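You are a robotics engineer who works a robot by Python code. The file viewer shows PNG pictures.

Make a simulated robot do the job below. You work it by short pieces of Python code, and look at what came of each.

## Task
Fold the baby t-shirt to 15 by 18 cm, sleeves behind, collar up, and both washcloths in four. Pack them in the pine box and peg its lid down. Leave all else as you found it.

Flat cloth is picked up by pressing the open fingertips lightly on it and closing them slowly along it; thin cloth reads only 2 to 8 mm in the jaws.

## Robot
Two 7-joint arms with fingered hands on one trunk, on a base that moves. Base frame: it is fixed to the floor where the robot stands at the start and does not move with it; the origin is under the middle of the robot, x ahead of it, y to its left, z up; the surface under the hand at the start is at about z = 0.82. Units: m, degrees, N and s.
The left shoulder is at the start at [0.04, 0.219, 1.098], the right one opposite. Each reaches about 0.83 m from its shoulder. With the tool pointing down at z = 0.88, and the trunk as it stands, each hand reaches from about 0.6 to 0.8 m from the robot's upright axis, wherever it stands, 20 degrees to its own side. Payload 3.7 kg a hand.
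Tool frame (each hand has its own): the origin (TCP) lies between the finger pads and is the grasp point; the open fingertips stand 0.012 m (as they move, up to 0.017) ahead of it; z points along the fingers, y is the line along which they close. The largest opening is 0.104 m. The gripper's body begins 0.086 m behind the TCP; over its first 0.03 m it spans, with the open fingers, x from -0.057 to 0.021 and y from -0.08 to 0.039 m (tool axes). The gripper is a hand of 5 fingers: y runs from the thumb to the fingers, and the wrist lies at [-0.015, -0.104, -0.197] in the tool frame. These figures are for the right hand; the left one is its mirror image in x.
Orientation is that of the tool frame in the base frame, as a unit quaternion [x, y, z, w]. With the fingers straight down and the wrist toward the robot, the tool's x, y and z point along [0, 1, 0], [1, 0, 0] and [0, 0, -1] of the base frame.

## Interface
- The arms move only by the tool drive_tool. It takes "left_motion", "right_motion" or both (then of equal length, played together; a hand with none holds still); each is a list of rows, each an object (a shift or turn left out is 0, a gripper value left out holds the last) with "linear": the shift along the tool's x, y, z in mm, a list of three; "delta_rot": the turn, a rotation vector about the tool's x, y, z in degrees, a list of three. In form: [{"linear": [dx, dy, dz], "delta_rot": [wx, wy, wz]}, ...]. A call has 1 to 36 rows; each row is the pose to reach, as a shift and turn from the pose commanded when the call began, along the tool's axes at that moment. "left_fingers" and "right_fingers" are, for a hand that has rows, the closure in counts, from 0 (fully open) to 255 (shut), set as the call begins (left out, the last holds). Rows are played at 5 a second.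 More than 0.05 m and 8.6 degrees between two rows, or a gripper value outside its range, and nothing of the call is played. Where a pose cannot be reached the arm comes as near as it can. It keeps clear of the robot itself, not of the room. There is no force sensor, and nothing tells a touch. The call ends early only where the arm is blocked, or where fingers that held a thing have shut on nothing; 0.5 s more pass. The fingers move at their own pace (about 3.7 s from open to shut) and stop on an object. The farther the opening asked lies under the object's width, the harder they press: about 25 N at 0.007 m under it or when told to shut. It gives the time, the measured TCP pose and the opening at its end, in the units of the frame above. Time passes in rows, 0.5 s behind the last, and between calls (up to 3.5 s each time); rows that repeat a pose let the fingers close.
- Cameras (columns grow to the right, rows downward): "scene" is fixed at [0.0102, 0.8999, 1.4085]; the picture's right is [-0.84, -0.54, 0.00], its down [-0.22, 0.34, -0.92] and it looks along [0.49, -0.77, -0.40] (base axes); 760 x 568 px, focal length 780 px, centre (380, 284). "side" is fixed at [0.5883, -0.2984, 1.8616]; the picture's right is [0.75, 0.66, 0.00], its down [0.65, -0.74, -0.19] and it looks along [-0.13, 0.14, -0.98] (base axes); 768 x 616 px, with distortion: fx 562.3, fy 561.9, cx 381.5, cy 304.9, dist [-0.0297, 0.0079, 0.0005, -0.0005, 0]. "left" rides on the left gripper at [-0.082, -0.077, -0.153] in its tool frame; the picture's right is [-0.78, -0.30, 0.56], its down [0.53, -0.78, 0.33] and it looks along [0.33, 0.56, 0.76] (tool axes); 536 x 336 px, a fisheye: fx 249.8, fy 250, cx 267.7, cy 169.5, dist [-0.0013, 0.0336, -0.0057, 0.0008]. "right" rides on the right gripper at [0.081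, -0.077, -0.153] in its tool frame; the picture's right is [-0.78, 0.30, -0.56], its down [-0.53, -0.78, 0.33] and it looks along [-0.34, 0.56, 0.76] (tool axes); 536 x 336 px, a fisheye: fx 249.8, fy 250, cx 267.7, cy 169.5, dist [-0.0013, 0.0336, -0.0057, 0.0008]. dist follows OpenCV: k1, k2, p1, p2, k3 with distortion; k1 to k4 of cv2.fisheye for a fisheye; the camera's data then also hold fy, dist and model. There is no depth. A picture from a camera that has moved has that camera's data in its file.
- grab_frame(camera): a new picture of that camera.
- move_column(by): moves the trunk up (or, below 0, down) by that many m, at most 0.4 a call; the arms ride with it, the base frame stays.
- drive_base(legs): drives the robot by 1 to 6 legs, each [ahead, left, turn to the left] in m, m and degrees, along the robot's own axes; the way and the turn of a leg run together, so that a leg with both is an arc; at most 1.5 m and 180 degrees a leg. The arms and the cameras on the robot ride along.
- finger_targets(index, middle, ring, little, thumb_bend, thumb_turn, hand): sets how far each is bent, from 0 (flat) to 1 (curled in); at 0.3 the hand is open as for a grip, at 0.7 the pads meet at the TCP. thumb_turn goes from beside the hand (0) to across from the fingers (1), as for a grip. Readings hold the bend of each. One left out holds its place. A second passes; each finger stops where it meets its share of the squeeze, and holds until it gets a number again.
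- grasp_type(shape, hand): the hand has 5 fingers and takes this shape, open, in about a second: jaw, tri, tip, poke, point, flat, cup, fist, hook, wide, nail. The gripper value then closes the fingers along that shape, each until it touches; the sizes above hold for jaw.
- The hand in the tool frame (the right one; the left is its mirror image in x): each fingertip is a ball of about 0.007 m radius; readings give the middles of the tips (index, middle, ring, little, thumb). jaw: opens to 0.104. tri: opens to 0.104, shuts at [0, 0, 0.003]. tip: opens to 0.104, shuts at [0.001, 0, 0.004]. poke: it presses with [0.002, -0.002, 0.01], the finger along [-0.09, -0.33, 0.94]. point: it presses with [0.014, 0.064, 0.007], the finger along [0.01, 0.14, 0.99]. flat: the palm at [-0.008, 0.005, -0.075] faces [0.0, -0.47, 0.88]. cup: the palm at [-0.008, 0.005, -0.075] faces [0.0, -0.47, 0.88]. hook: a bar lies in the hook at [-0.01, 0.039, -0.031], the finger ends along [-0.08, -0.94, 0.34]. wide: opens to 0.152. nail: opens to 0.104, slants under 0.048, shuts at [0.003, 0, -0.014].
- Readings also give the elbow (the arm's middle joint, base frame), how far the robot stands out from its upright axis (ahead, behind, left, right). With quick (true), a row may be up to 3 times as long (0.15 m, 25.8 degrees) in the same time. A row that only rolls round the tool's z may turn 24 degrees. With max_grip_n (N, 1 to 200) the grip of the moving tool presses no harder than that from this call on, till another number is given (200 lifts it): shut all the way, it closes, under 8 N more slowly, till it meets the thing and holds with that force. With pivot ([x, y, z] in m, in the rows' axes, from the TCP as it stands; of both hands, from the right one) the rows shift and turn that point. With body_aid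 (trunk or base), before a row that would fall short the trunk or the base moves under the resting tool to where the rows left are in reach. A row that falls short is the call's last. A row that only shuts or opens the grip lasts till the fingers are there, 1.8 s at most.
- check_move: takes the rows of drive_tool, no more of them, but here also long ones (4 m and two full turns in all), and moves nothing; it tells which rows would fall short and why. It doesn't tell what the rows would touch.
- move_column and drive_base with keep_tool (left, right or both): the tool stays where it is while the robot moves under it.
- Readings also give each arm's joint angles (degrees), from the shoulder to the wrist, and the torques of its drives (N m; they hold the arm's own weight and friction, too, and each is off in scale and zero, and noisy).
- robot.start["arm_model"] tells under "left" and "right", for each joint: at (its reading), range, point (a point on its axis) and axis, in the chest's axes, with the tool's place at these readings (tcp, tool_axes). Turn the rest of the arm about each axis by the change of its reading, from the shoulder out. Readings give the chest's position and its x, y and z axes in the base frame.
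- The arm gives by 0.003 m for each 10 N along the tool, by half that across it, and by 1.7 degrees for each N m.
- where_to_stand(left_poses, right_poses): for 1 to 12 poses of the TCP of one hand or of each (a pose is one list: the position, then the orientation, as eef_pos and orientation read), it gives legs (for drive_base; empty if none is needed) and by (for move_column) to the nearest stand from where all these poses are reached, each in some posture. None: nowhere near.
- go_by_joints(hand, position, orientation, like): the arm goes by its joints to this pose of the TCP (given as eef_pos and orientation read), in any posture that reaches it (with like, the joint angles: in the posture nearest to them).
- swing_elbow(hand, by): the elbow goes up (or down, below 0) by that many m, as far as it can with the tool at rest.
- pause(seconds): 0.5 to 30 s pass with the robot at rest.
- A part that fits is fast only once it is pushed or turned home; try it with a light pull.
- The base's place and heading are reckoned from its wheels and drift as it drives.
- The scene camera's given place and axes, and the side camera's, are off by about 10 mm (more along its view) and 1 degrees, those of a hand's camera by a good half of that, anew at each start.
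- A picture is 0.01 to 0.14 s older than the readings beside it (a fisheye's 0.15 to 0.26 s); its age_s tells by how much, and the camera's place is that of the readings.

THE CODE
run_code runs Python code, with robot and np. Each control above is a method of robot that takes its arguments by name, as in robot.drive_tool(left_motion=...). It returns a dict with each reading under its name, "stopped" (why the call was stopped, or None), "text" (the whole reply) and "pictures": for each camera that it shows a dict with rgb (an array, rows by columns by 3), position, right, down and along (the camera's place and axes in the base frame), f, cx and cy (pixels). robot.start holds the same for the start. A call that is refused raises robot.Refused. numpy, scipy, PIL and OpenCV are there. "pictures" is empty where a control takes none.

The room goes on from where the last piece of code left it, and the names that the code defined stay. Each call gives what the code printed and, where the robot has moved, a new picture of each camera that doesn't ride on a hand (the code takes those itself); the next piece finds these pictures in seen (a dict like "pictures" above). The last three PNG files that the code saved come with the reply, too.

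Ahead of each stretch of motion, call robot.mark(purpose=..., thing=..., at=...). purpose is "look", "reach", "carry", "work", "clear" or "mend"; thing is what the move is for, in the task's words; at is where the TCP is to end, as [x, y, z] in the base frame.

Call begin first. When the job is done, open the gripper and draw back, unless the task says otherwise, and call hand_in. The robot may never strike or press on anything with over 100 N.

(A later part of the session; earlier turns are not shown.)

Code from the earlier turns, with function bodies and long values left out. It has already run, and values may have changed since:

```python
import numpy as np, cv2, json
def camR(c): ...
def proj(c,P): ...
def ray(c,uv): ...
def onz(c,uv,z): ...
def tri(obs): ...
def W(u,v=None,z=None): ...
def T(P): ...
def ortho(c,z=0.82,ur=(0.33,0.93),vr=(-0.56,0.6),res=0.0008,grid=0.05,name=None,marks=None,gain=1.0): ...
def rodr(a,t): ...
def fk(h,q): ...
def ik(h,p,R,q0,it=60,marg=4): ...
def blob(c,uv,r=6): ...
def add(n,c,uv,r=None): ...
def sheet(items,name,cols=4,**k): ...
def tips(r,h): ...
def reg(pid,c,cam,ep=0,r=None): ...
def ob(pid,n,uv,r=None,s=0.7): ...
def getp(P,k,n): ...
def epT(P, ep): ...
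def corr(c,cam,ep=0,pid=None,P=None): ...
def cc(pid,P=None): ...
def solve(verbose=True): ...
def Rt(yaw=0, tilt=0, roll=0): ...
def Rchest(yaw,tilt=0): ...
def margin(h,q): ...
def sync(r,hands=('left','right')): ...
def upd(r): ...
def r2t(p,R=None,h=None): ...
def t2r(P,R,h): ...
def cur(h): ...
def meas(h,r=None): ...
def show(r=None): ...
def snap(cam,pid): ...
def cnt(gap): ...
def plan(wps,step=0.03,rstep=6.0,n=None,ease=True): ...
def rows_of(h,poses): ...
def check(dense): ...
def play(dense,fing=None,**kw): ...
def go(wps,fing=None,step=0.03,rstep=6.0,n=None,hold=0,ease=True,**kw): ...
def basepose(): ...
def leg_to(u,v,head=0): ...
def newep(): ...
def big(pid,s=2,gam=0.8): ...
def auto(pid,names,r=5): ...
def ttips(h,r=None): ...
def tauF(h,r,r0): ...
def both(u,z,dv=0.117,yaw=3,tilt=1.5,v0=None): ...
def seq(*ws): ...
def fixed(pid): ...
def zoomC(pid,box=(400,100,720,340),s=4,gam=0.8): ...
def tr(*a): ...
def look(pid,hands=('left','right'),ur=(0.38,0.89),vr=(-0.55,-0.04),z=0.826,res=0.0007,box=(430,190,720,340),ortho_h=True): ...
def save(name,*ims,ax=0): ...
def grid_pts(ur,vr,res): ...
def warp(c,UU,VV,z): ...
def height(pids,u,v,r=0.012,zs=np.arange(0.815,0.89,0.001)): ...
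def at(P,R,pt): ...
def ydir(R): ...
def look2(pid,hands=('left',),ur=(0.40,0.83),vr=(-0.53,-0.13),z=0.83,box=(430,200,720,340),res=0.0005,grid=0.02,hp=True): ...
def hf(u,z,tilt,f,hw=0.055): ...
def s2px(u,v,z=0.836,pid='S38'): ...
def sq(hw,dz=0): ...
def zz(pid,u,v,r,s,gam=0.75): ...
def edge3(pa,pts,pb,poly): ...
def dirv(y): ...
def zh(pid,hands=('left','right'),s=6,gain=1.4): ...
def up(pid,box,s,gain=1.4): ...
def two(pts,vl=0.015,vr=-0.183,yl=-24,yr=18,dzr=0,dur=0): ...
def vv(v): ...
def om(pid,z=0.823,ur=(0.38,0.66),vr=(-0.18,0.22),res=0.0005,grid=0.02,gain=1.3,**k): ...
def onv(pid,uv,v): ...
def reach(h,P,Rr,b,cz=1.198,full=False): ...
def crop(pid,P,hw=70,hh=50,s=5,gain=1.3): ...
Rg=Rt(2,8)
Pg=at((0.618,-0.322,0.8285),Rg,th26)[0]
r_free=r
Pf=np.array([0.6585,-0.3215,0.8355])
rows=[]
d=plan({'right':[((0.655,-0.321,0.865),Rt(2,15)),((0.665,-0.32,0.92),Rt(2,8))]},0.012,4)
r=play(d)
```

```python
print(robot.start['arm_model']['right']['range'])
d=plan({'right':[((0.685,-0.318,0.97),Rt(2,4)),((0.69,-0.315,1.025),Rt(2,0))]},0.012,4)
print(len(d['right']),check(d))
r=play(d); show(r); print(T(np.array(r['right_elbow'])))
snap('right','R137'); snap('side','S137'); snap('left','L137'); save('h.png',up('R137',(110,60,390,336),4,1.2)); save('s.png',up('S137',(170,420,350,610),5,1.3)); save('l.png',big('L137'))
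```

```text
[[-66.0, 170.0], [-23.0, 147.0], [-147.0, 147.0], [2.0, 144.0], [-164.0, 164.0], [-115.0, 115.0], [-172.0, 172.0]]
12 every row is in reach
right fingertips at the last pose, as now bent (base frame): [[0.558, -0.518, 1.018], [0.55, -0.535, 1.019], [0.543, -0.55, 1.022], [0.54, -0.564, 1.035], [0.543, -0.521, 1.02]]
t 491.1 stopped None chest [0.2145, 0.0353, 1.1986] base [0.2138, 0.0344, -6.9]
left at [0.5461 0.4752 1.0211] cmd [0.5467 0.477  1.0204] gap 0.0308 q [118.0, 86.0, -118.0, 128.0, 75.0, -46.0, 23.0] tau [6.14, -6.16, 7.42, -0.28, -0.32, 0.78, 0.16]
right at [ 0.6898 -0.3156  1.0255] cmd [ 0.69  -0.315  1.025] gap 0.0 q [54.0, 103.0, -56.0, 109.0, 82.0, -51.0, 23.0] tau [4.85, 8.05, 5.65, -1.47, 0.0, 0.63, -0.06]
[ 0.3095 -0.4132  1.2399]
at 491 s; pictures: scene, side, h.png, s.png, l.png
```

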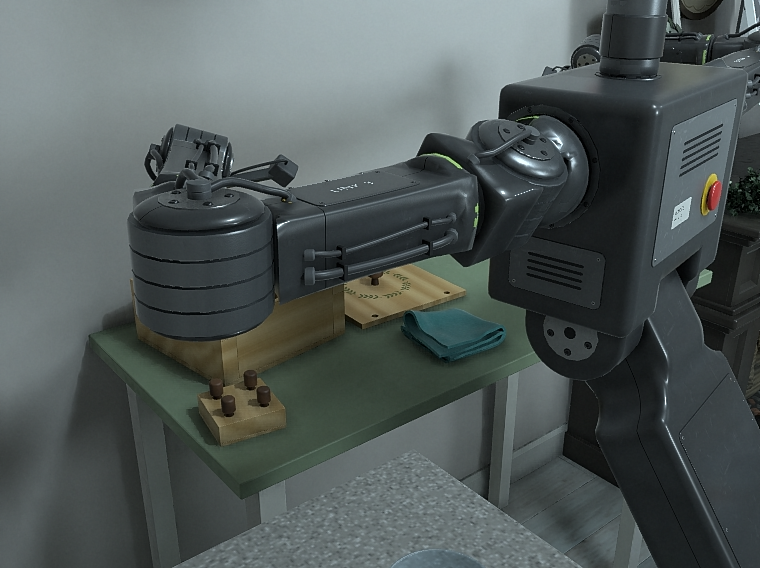

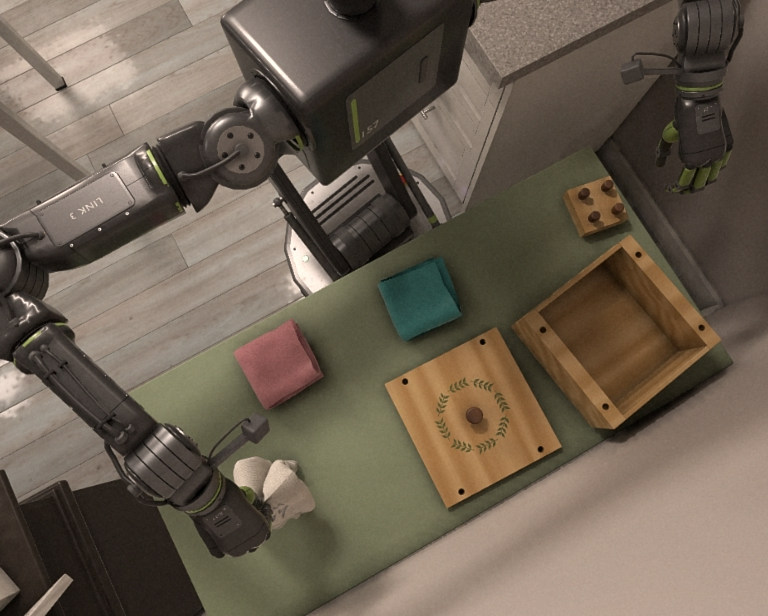

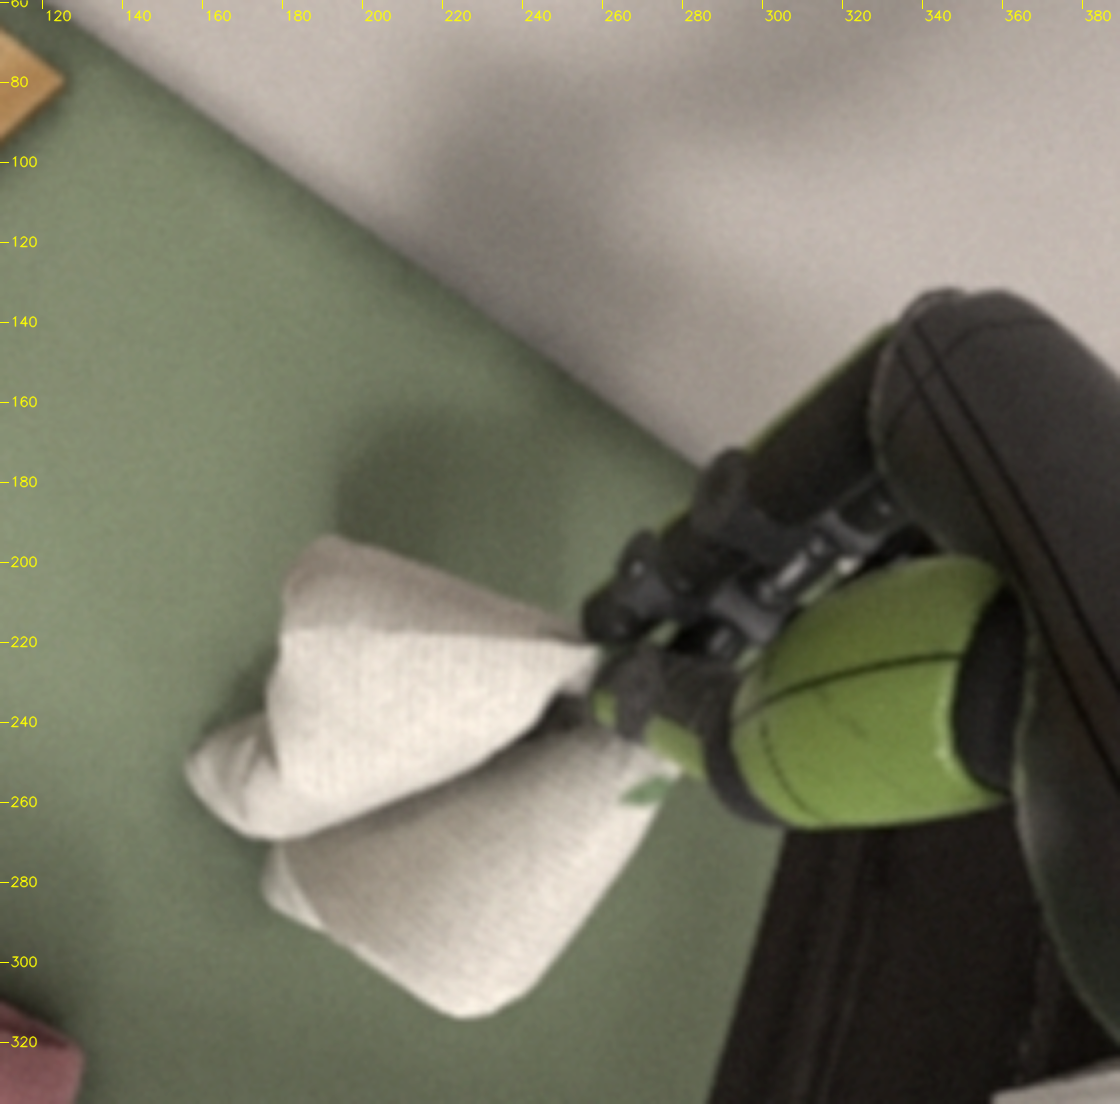

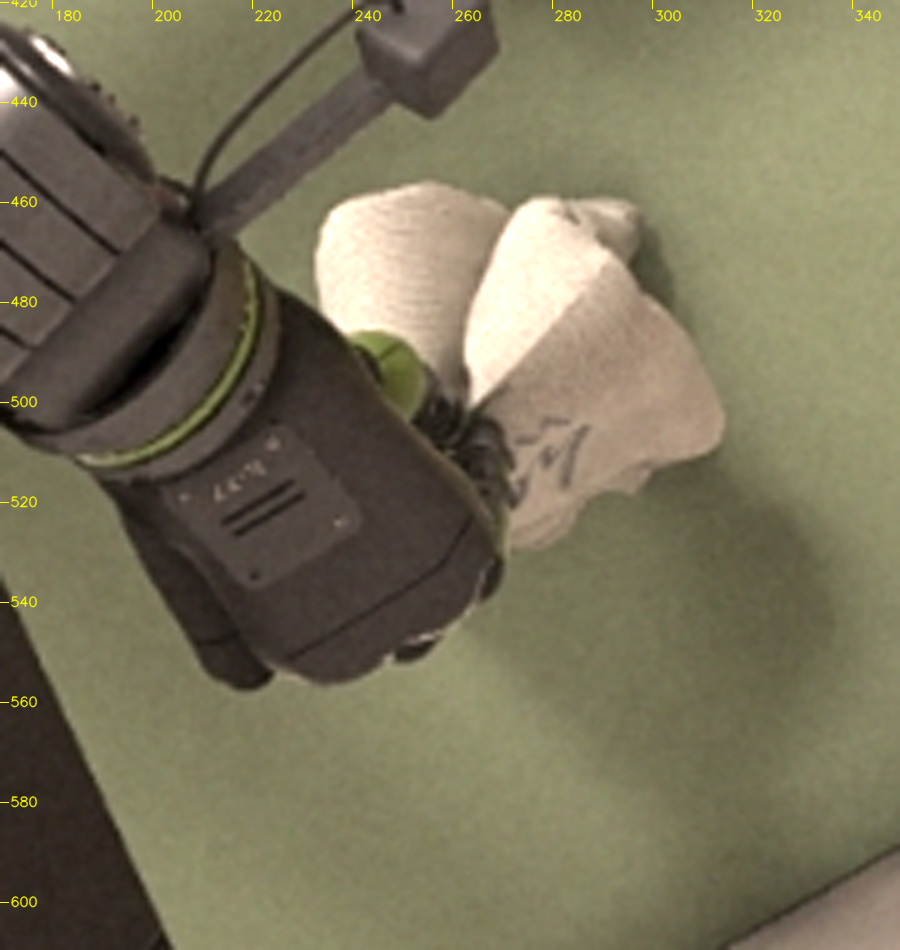

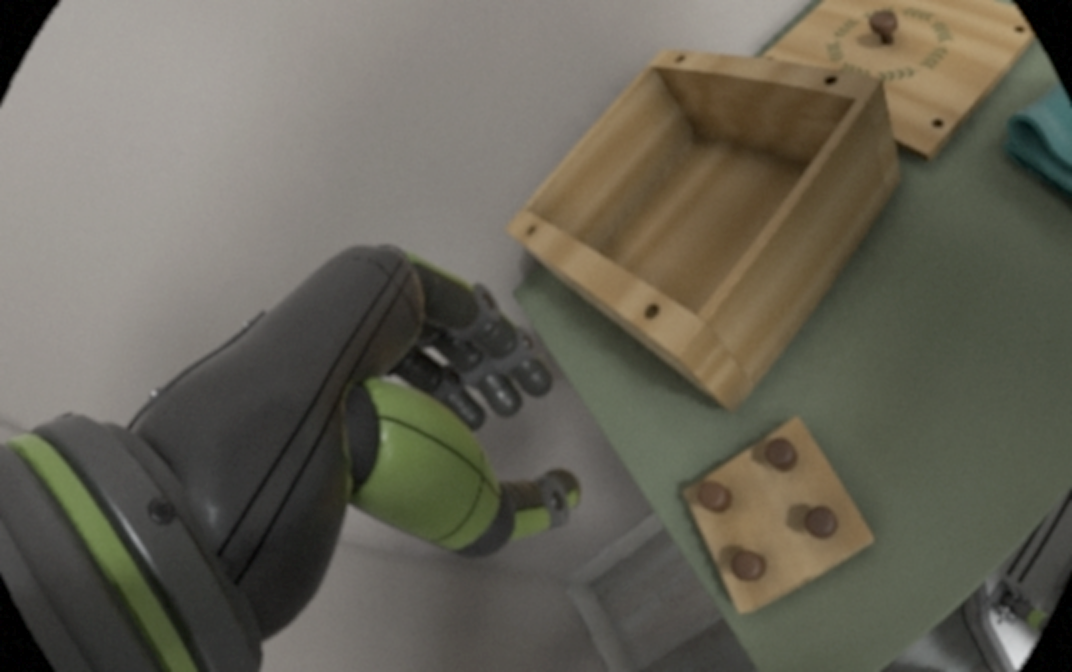

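```python
snap('right','R138'); snap('side','S138'); snap('scene','C138')
save('h.png',up('R138',(130,160,330,336),6,1.1)); save('s.png',up('S138',(200,430,340,560),8,1.2))
for n,a,b in [('Lshoulder',(190,195),(314,503)),('hemL',(157,252),(297,463)),('foldL',(178,267),(278,460)),('foldR',(228,313),(236,463)),('hemR',(176,283),(270,461))]:
    print(n); tr(('R137',a),('S137',b))
```

```text
Lshoulder
[ 0.7311 -0.2714  0.8809] [[0.1, 0.0], [0.1, -0.0]]
hemL
[ 0.6591 -0.2811  0.7899] [[1.8, -0.0], [0.8, -1.3]]
foldL
[ 0.6403 -0.2893  0.9092] [[-1.9, -1.1], [-1.4, 0.6]]
foldR
[ 0.6149 -0.3295  0.9831] [[0.0, -0.3], [-0.1, -0.1]]
hemR
[ 0.6318 -0.3434  0.7133] [[-0.2, -0.2], [-0.2, 0.1]]
at 493 s; pictures: h.png, s.png
```

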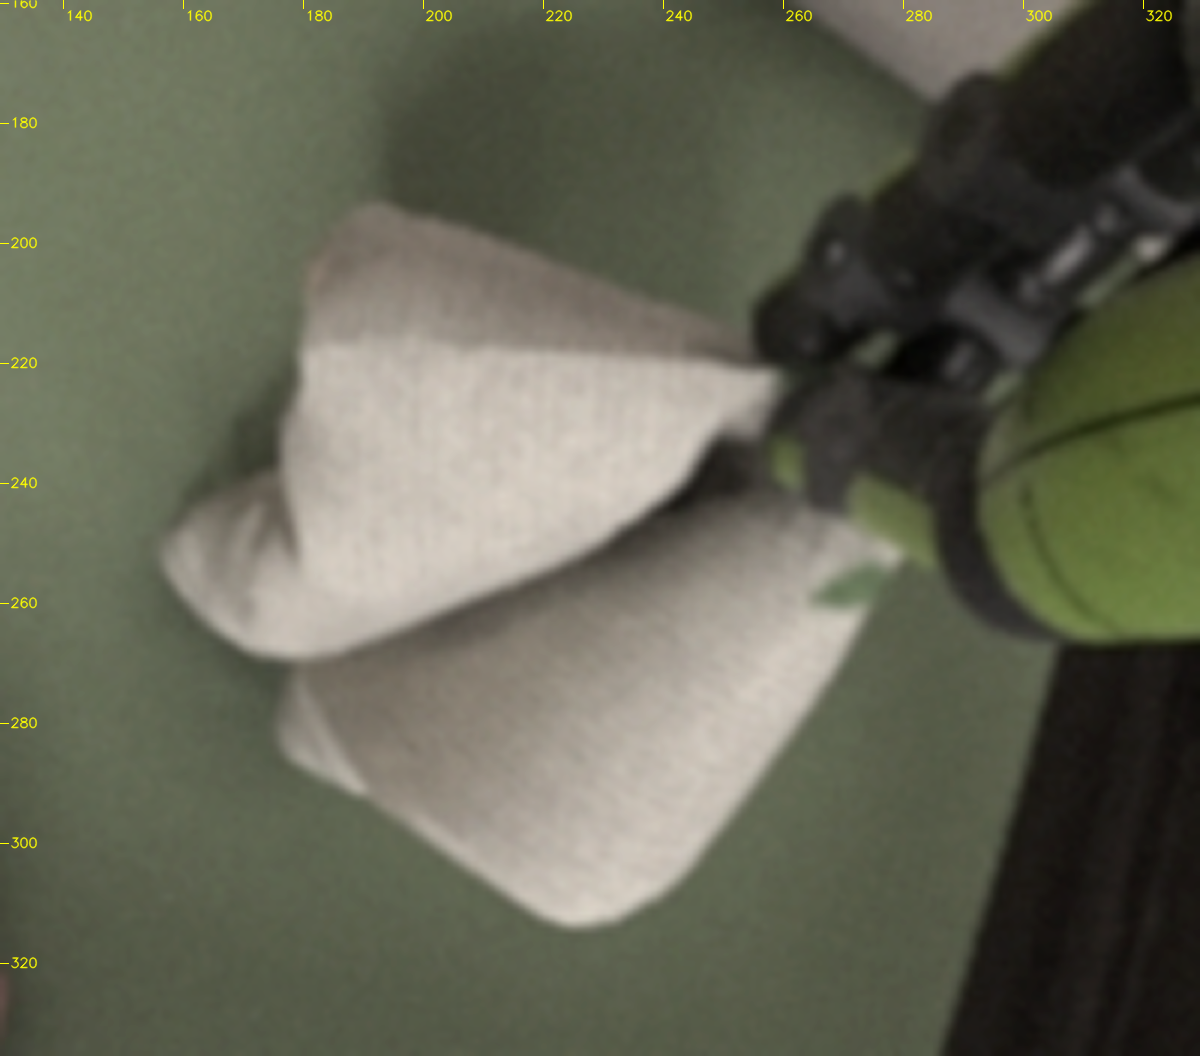

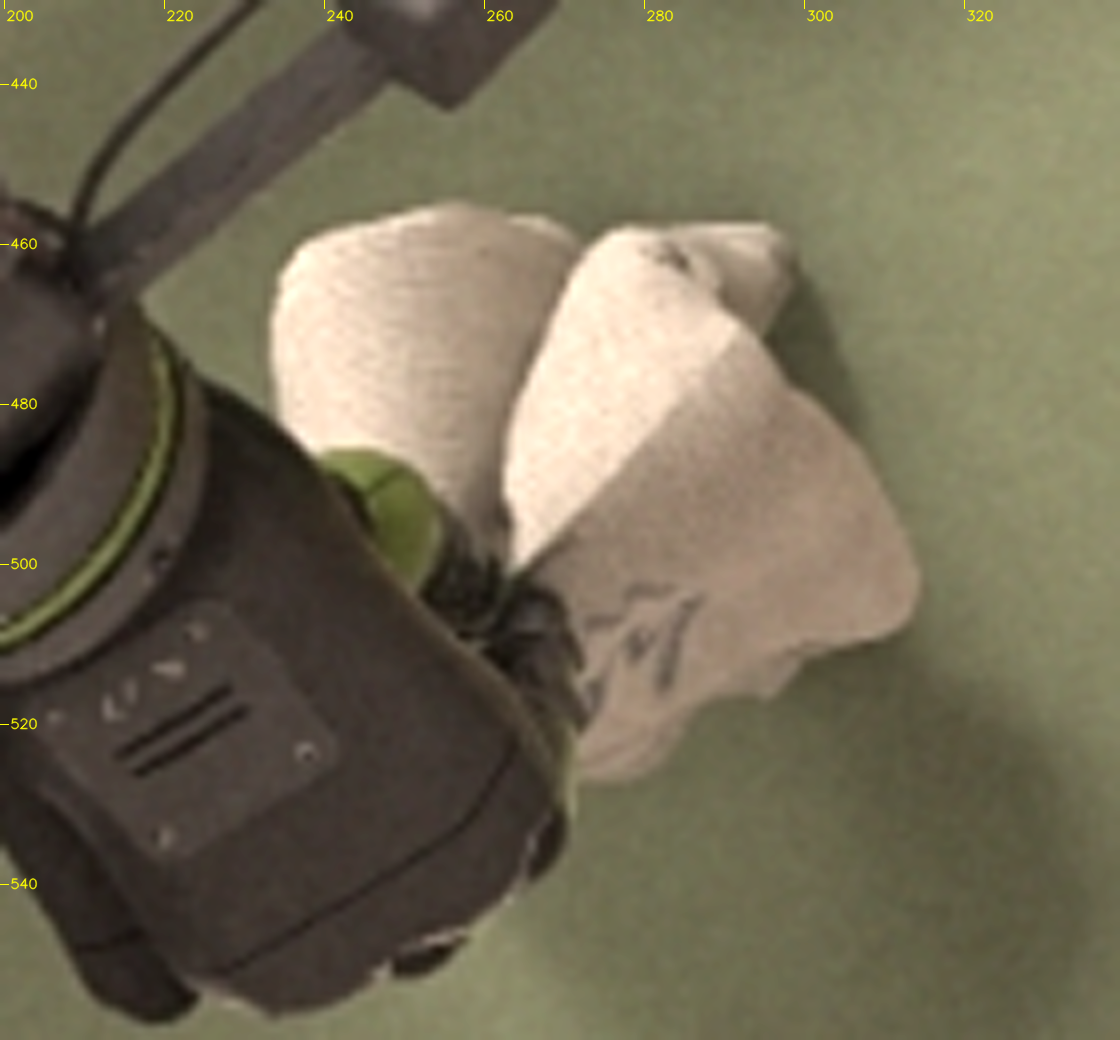

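```python
Y=55; e=np.array([np.cos(np.radians(Y)),np.sin(np.radians(Y))]); p0=np.array([0.625,-0.39])
def lp(d,z,t): return ((*(p0+d*e),z),Rt(Y,t))
d1=plan({'right':[((0.65,-0.365,1.03),Rt(30,-6)),lp(0,1.02,-15)]},0.015,5)
print(len(d1['right']),check(d1))
for a in [lp(0.03,0.985,-25),lp(0.11,0.95,-30),lp(0.19,0.885,-30),lp(0.22,0.85,-25)]:
    print(a[0],reach('right',a[0],a[1],(0.19,0.10,12),full=True))
robot.mark(purpose='work',thing='baby t-shirt',at=W(*lp(0.22,0.85,0)[0]).tolist())
r=play(d1); show(r); print(T(np.array(r['right_elbow'])))
snap('right','R139'); snap('side','S139')
save('h.png',up('R139',(130,160,330,336),6,1.1)); save('s.png',up('S139',(130,400,300,560),6,1.2))
```

```text
14 every row is in reach
right fingertips at the last pose, as now bent (base frame): [[0.464, -0.565, 1.011], [0.473, -0.582, 1.013], [0.482, -0.596, 1.017], [0.494, -0.605, 1.029], [0.459, -0.579, 1.017]]
(np.float64(0.6422072930905314), np.float64(-0.36542543867133026), 0.985) (array([ 89.,  91., -87.,  89.,  98., -83., -45.]), 0.0, array([ 0.356, -0.415,  1.199]))
(np.float64(0.6880934079986151), np.float64(-0.2998932751282109), 0.95) (array([ 86.,  78., -90.,  87.,  93., -80., -34.]), 0.0, array([ 0.425, -0.389,  1.193]))
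(np.float64(0.7339795229066988), np.float64(-0.23436111158509157), 0.885) (array([ 78.,  64., -90.,  78.,  91., -73., -29.]), 0.0, array([ 0.485, -0.346,  1.167]))
(np.float64(0.7511868159972301), np.float64(-0.20978655025642182), 0.85) (array([ 73.,  61., -88.,  75.,  92., -65., -31.]), 0.0, array([ 0.494, -0.334,  1.149]))
t 496.1 stopped None chest [0.2146, 0.0352, 1.1988] base [0.2138, 0.0343, -6.9]
left at [0.5462 0.4749 1.0211] cmd [0.5467 0.477  1.0204] gap 0.0308 q [118.0, 86.0, -118.0, 128.0, 75.0, -46.0, 23.0] tau [6.14, -6.26, 7.49, -0.32, -0.3, 0.76, 0.14]
right at [ 0.6244 -0.3907  1.019 ] cmd [ 0.625 -0.39   1.02 ] gap 0.0 q [58.0, 100.0, -57.0, 85.0, 113.0, -79.0, -58.0] tau [4.25, 7.99, 5.19, -1.3, 0.72, 0.24, 0.0]
[ 0.3222 -0.4129  1.228 ]
at 496 s; pictures: scene, side, h.png, s.png
```

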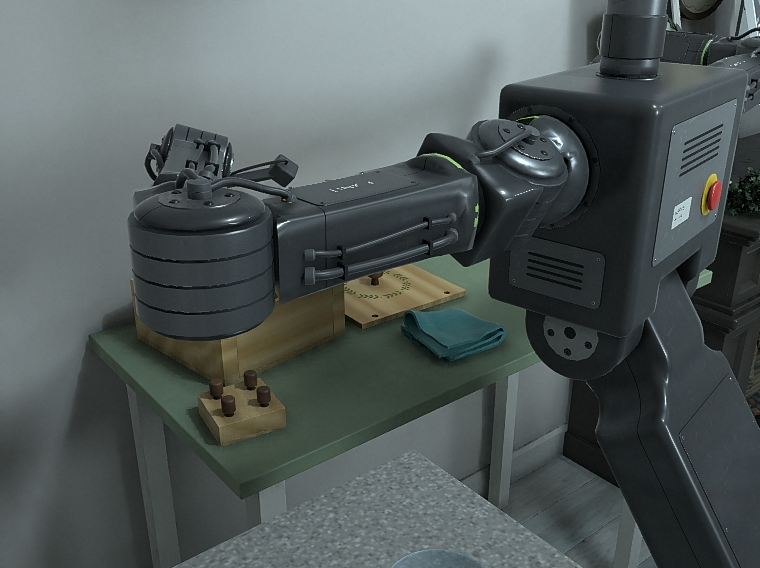

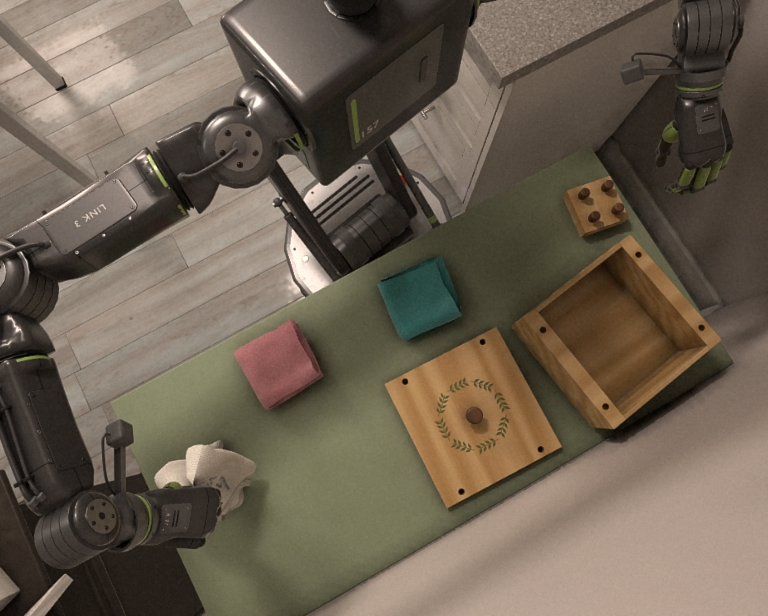

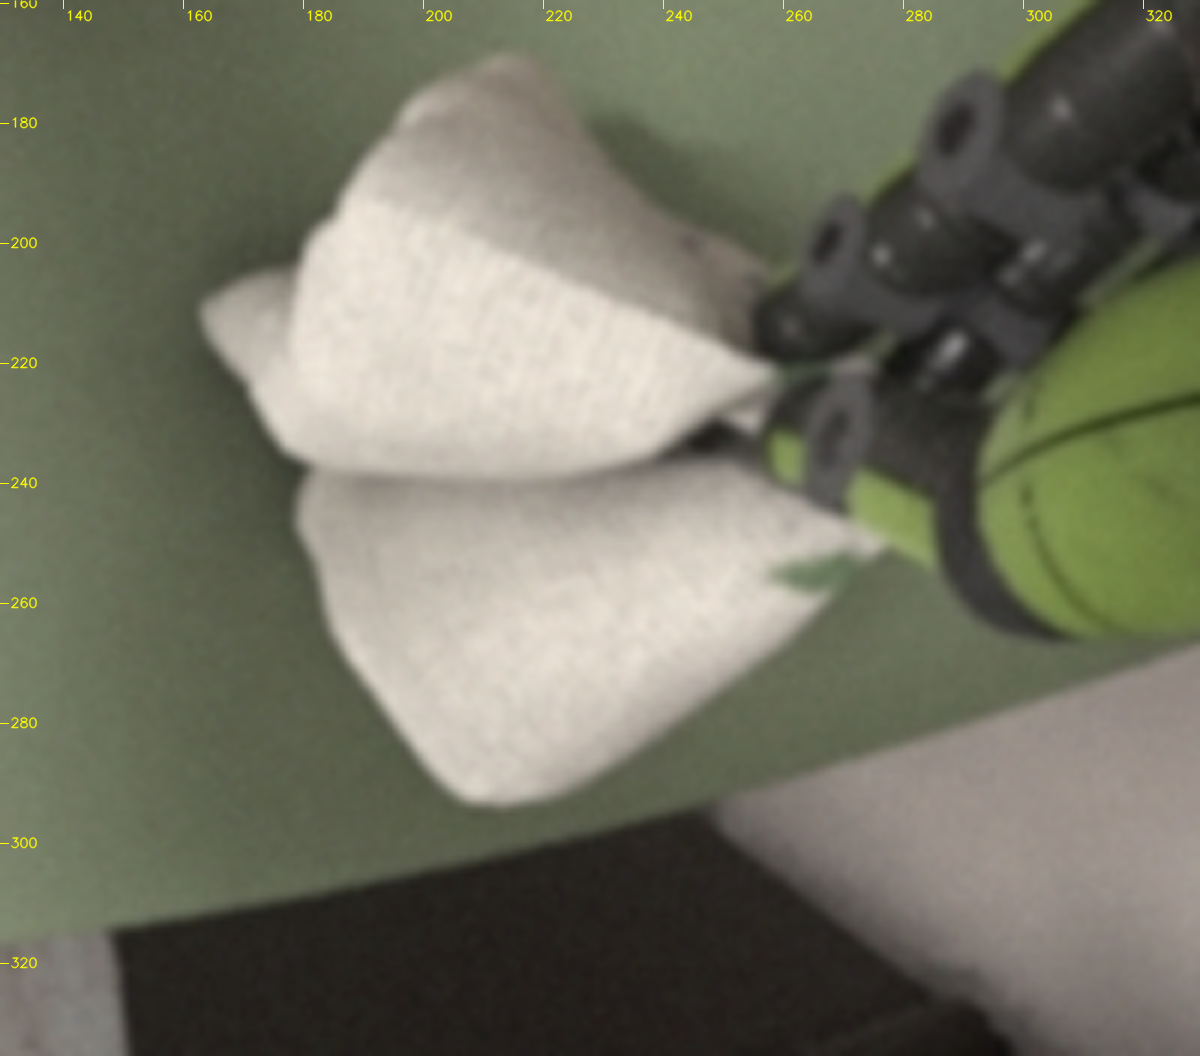

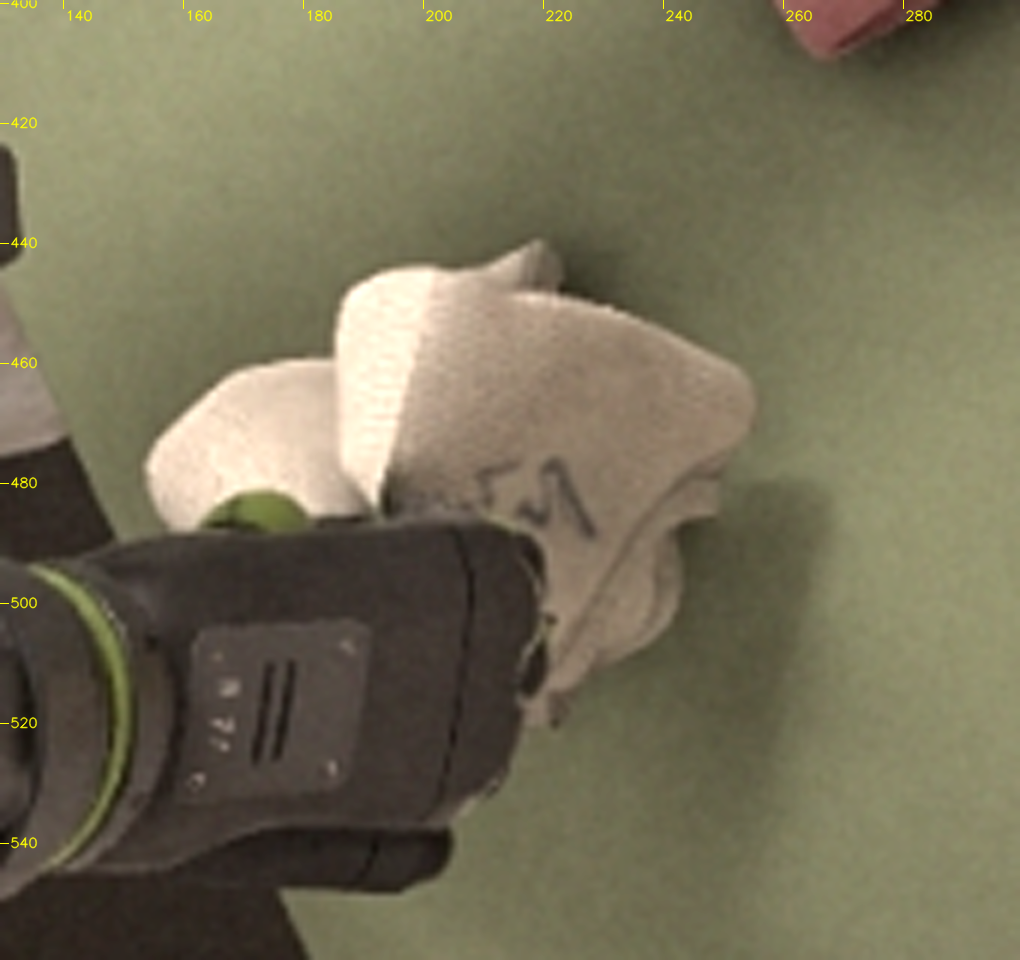

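```python
for n,a,b in [('Lshoulder',(214,169),(255,466)),('hemL',(163,212),(219,440))]:
    print(n); P=tr(('R139',a),('S139',b)); print('along',(P[:2]-p0)@e)
d1=plan({'right':[lp(0.02,0.995,-22),lp(0.075,0.965,-28)]},0.015,5)
r=play(d1); show(r)
snap('right','R140'); snap('side','S140')
save('h.png',up('R140',(130,136,360,336),5,1.1)); save('s.png',up('S140',(140,400,310,560),6,1.2))
```

```text
Lshoulder
[ 0.6284 -0.3334  0.8677] [[1.3, 1.0], [0.4, -1.3]]
along 0.04834300702832561
hemL
[ 0.5568 -0.3838  0.8207] [[0.0, 0.0], [0.0, -0.0]]
along -0.03401057478066399
t 498.9 stopped None chest [0.2154, 0.0351, 1.1988] base [0.2138, 0.0344, -6.9]
left at [0.5466 0.4753 1.0209] cmd [0.5467 0.477  1.0204] gap 0.0308 q [118.0, 86.0, -118.0, 128.0, 75.0, -46.0, 23.0] tau [6.16, -6.03, 7.44, -0.41, -0.29, 0.79, 0.16]
right at [ 0.6678 -0.3289  0.9645] cmd [ 0.668  -0.3286  0.965 ] gap 0.0 q [57.0, 83.0, -55.0, 88.0, 92.0, -85.0, -40.0] tau [8.83, 6.97, 5.03, -0.41, 0.36, 0.04, -0.06]
at 499 s; pictures: scene, side, h.png, s.png
```

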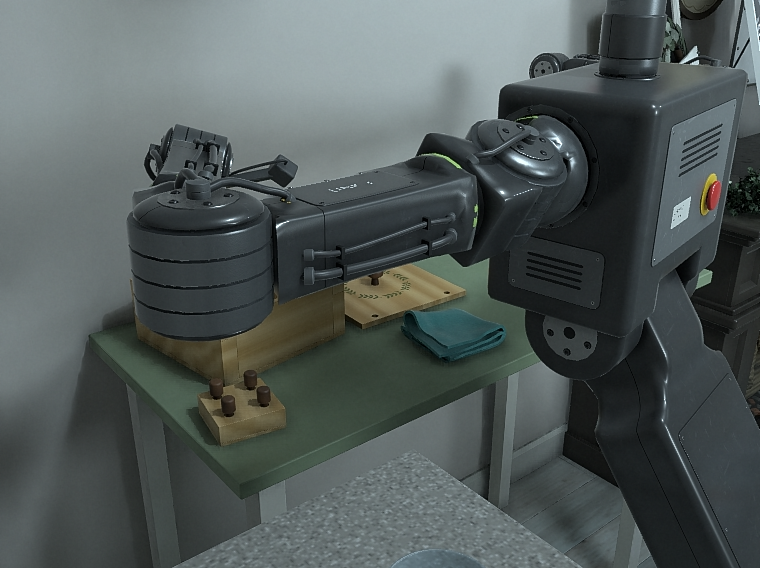

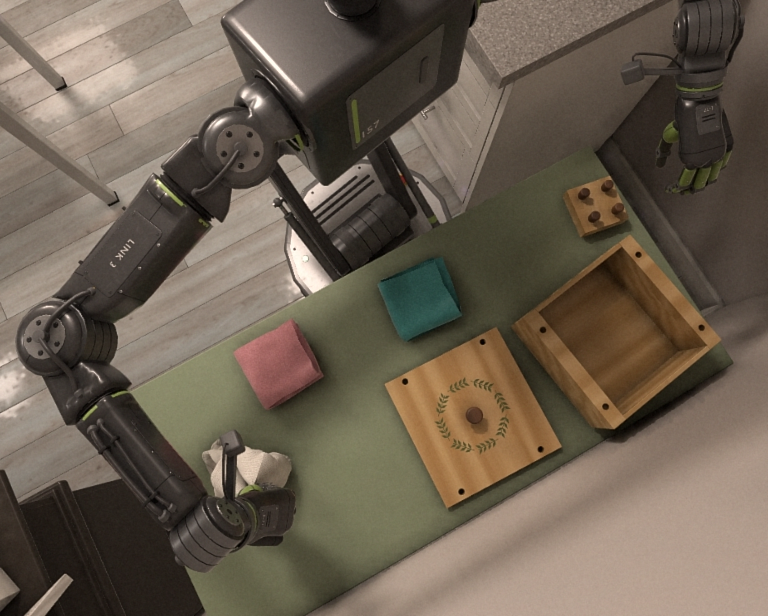

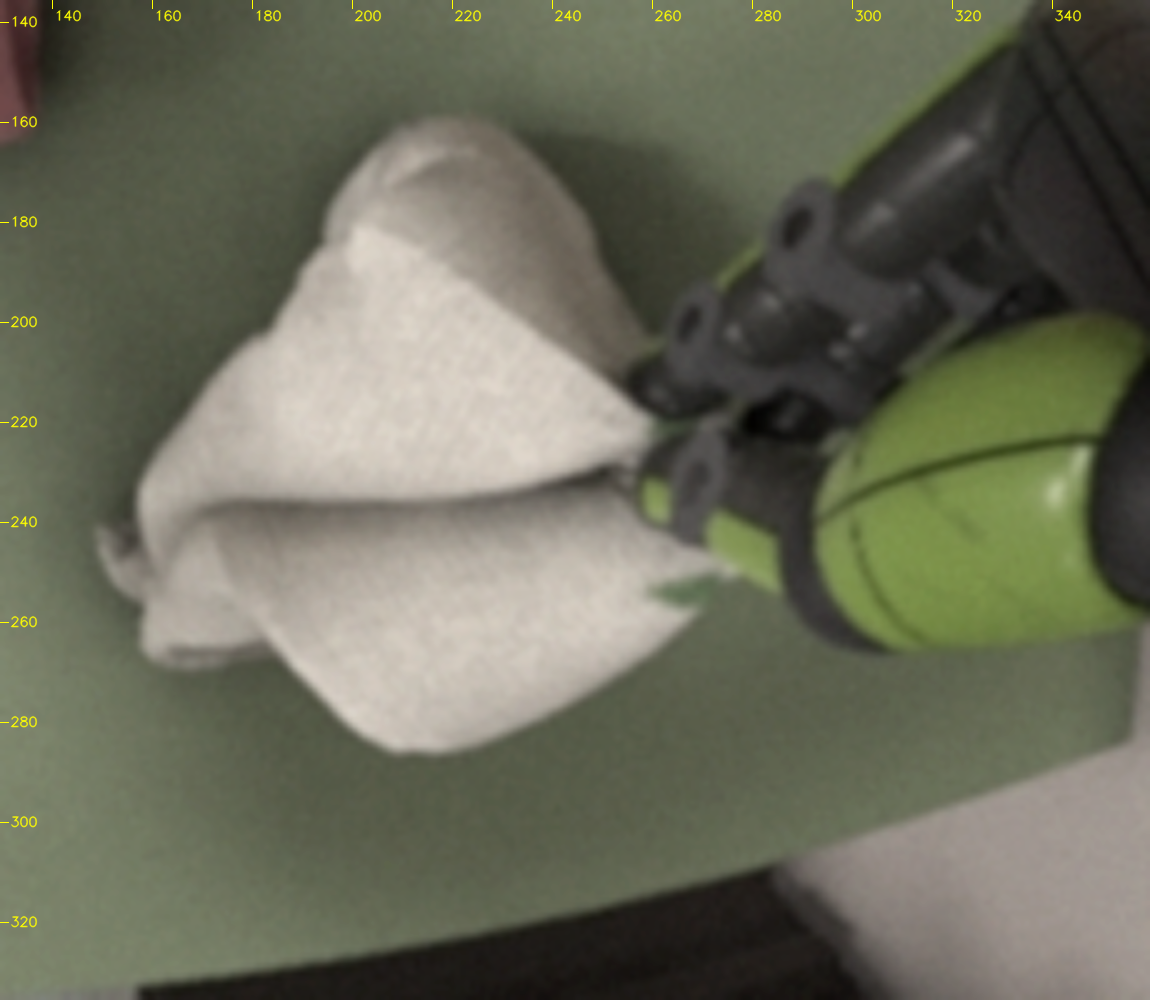

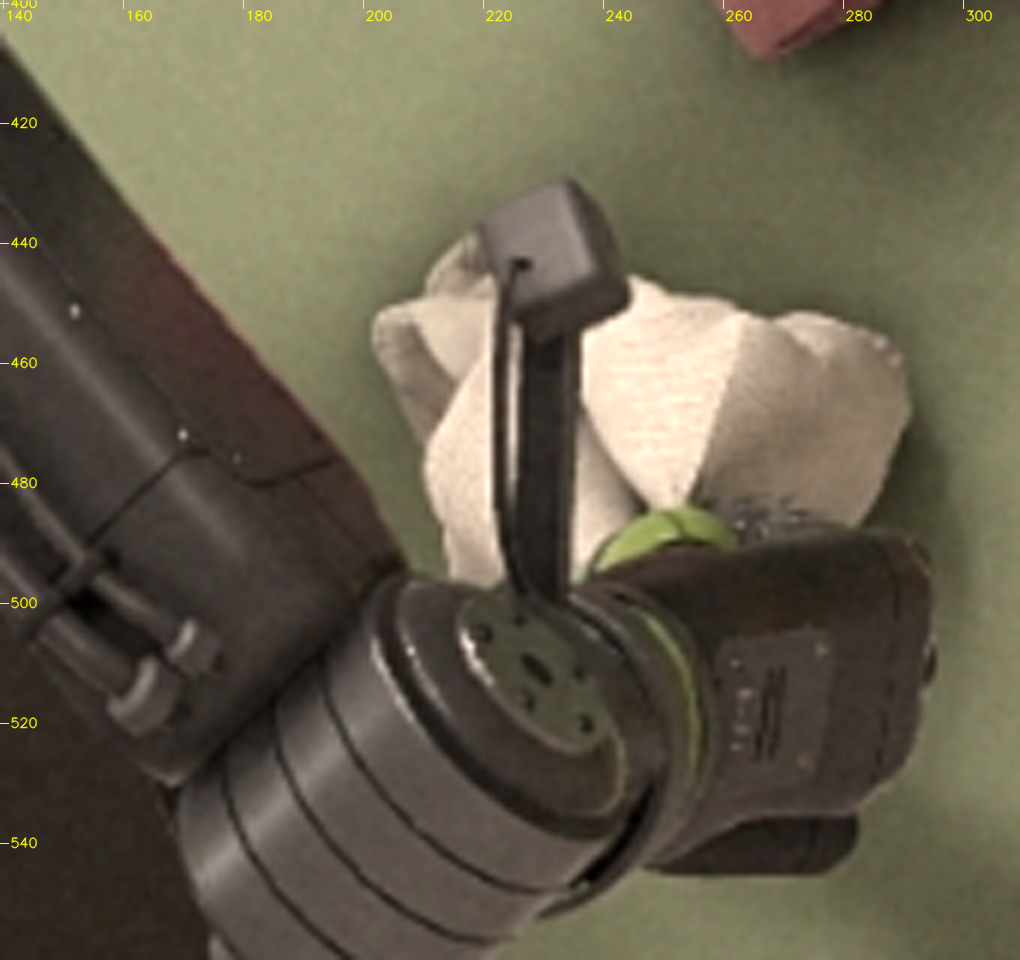

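```python
d1=plan({'right':[lp(0.13,0.953,-28),lp(0.185,0.915,-28),lp(0.215,0.88,-26)]},0.015,5)
r=play(d1); show(r)
snap('right','R141'); snap('side','S141')
save('h.png',up('R141',(110,136,340,336),5,1.1)); save('s.png',up('S141',(200,420,380,580),6,1.2))
```

```text
t 502.1 stopped None chest [0.2159, 0.0356, 1.1991] base [0.2138, 0.0343, -6.9]
left at [0.5465 0.4757 1.0209] cmd [0.5467 0.477  1.0204] gap 0.0308 q [118.0, 86.0, -118.0, 128.0, 75.0, -46.0, 23.0] tau [6.17, -5.73, 7.24, -0.39, -0.31, 0.73, 0.13]
right at [ 0.7476 -0.2138  0.88  ] cmd [ 0.7483 -0.2139  0.88  ] gap 0.0 q [58.0, 60.0, -59.0, 76.0, 80.0, -79.0, -32.0] tau [12.7, 5.23, 4.85, 0.84, 0.33, 0.2, -0.04]
at 502 s; pictures: scene, side, h.png, s.png
```

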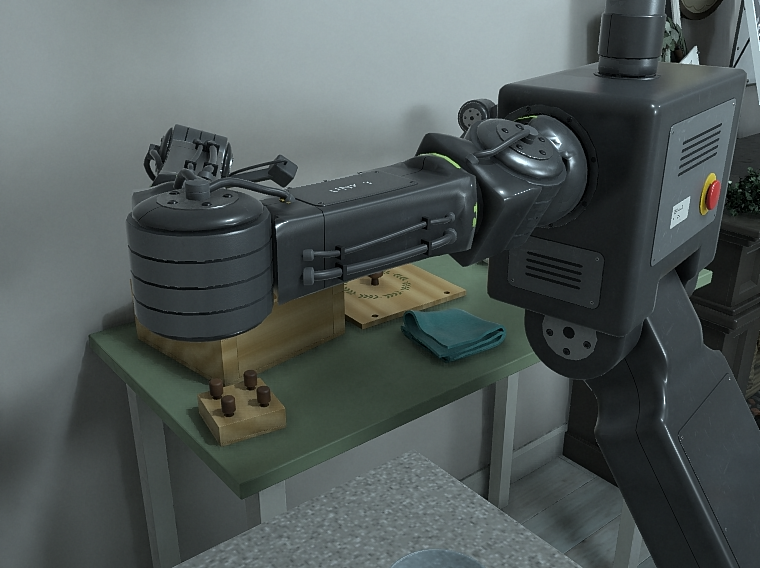

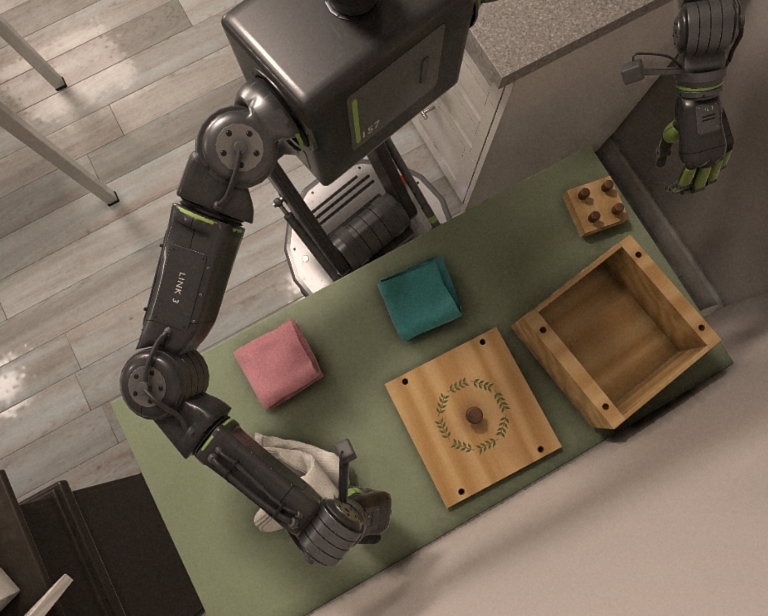

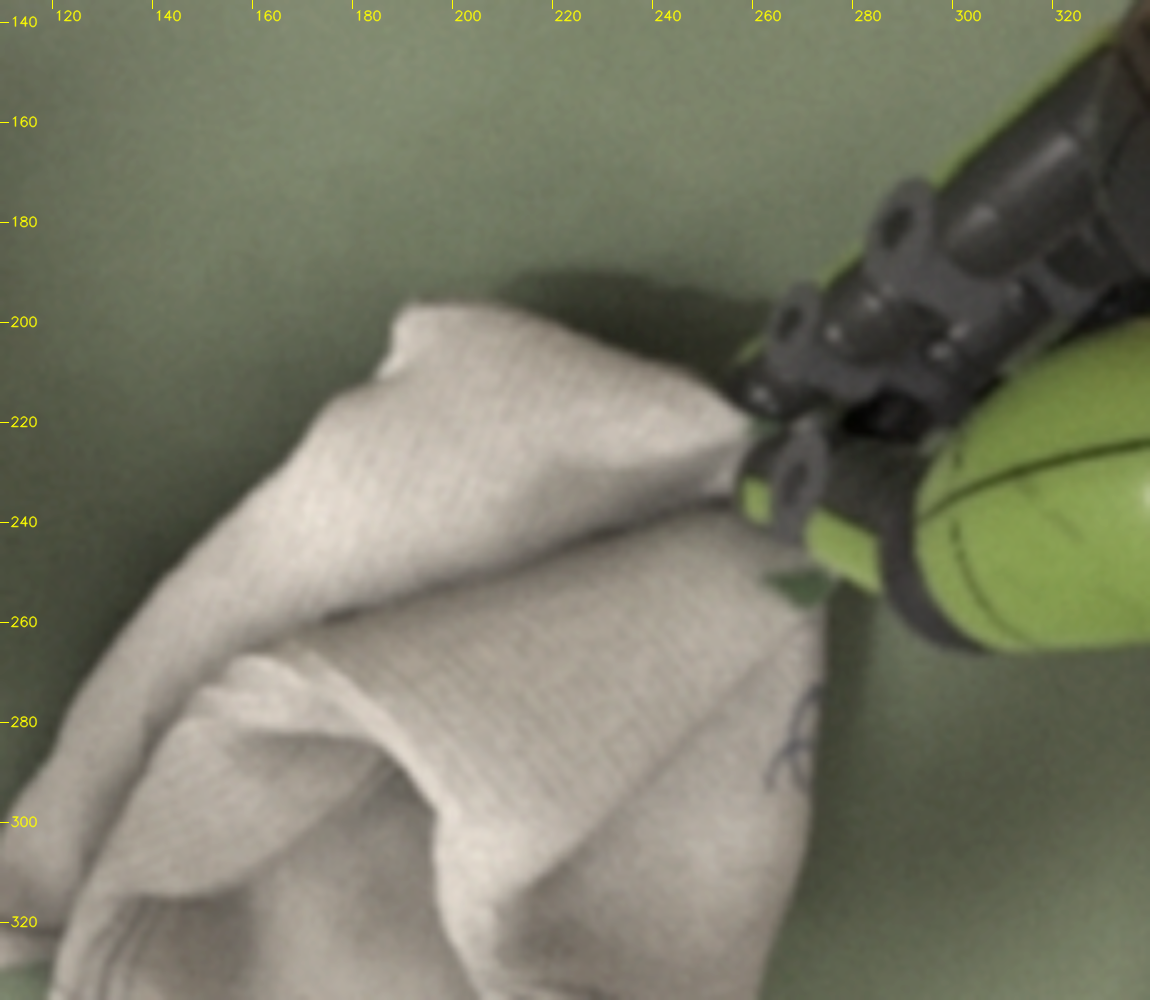

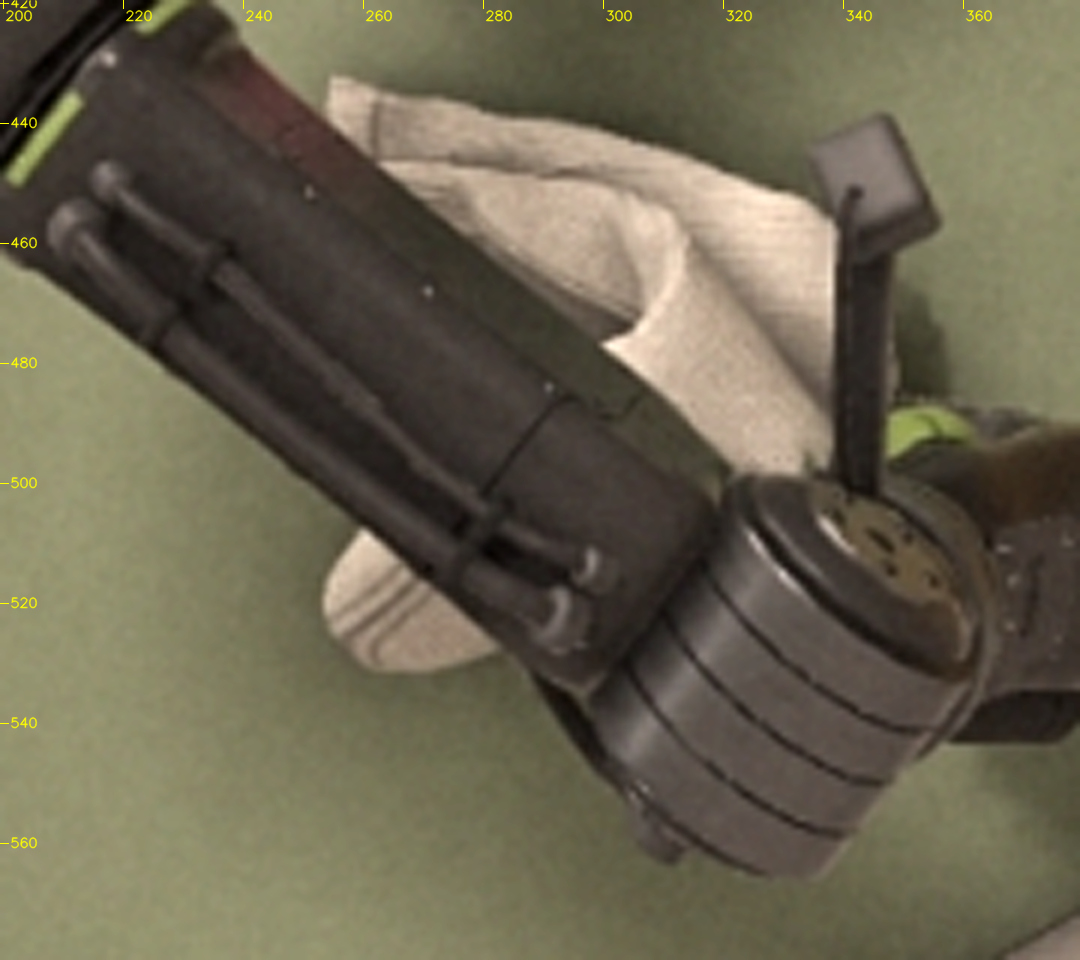

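```python
snap('right','R141b'); snap('side','S141b')
save('h.png',up('R141b',(40,150,340,336),4,1.15)); save('s.png',om('S141b',z=0.84,ur=(0.52,0.89),vr=(-0.48,-0.10),res=0.0005),om('R141b',z=0.84,ur=(0.52,0.89),vr=(-0.48,-0.10),res=0.0005),ax=1)
```

```text
at 502 s; pictures: h.png, s.png
```

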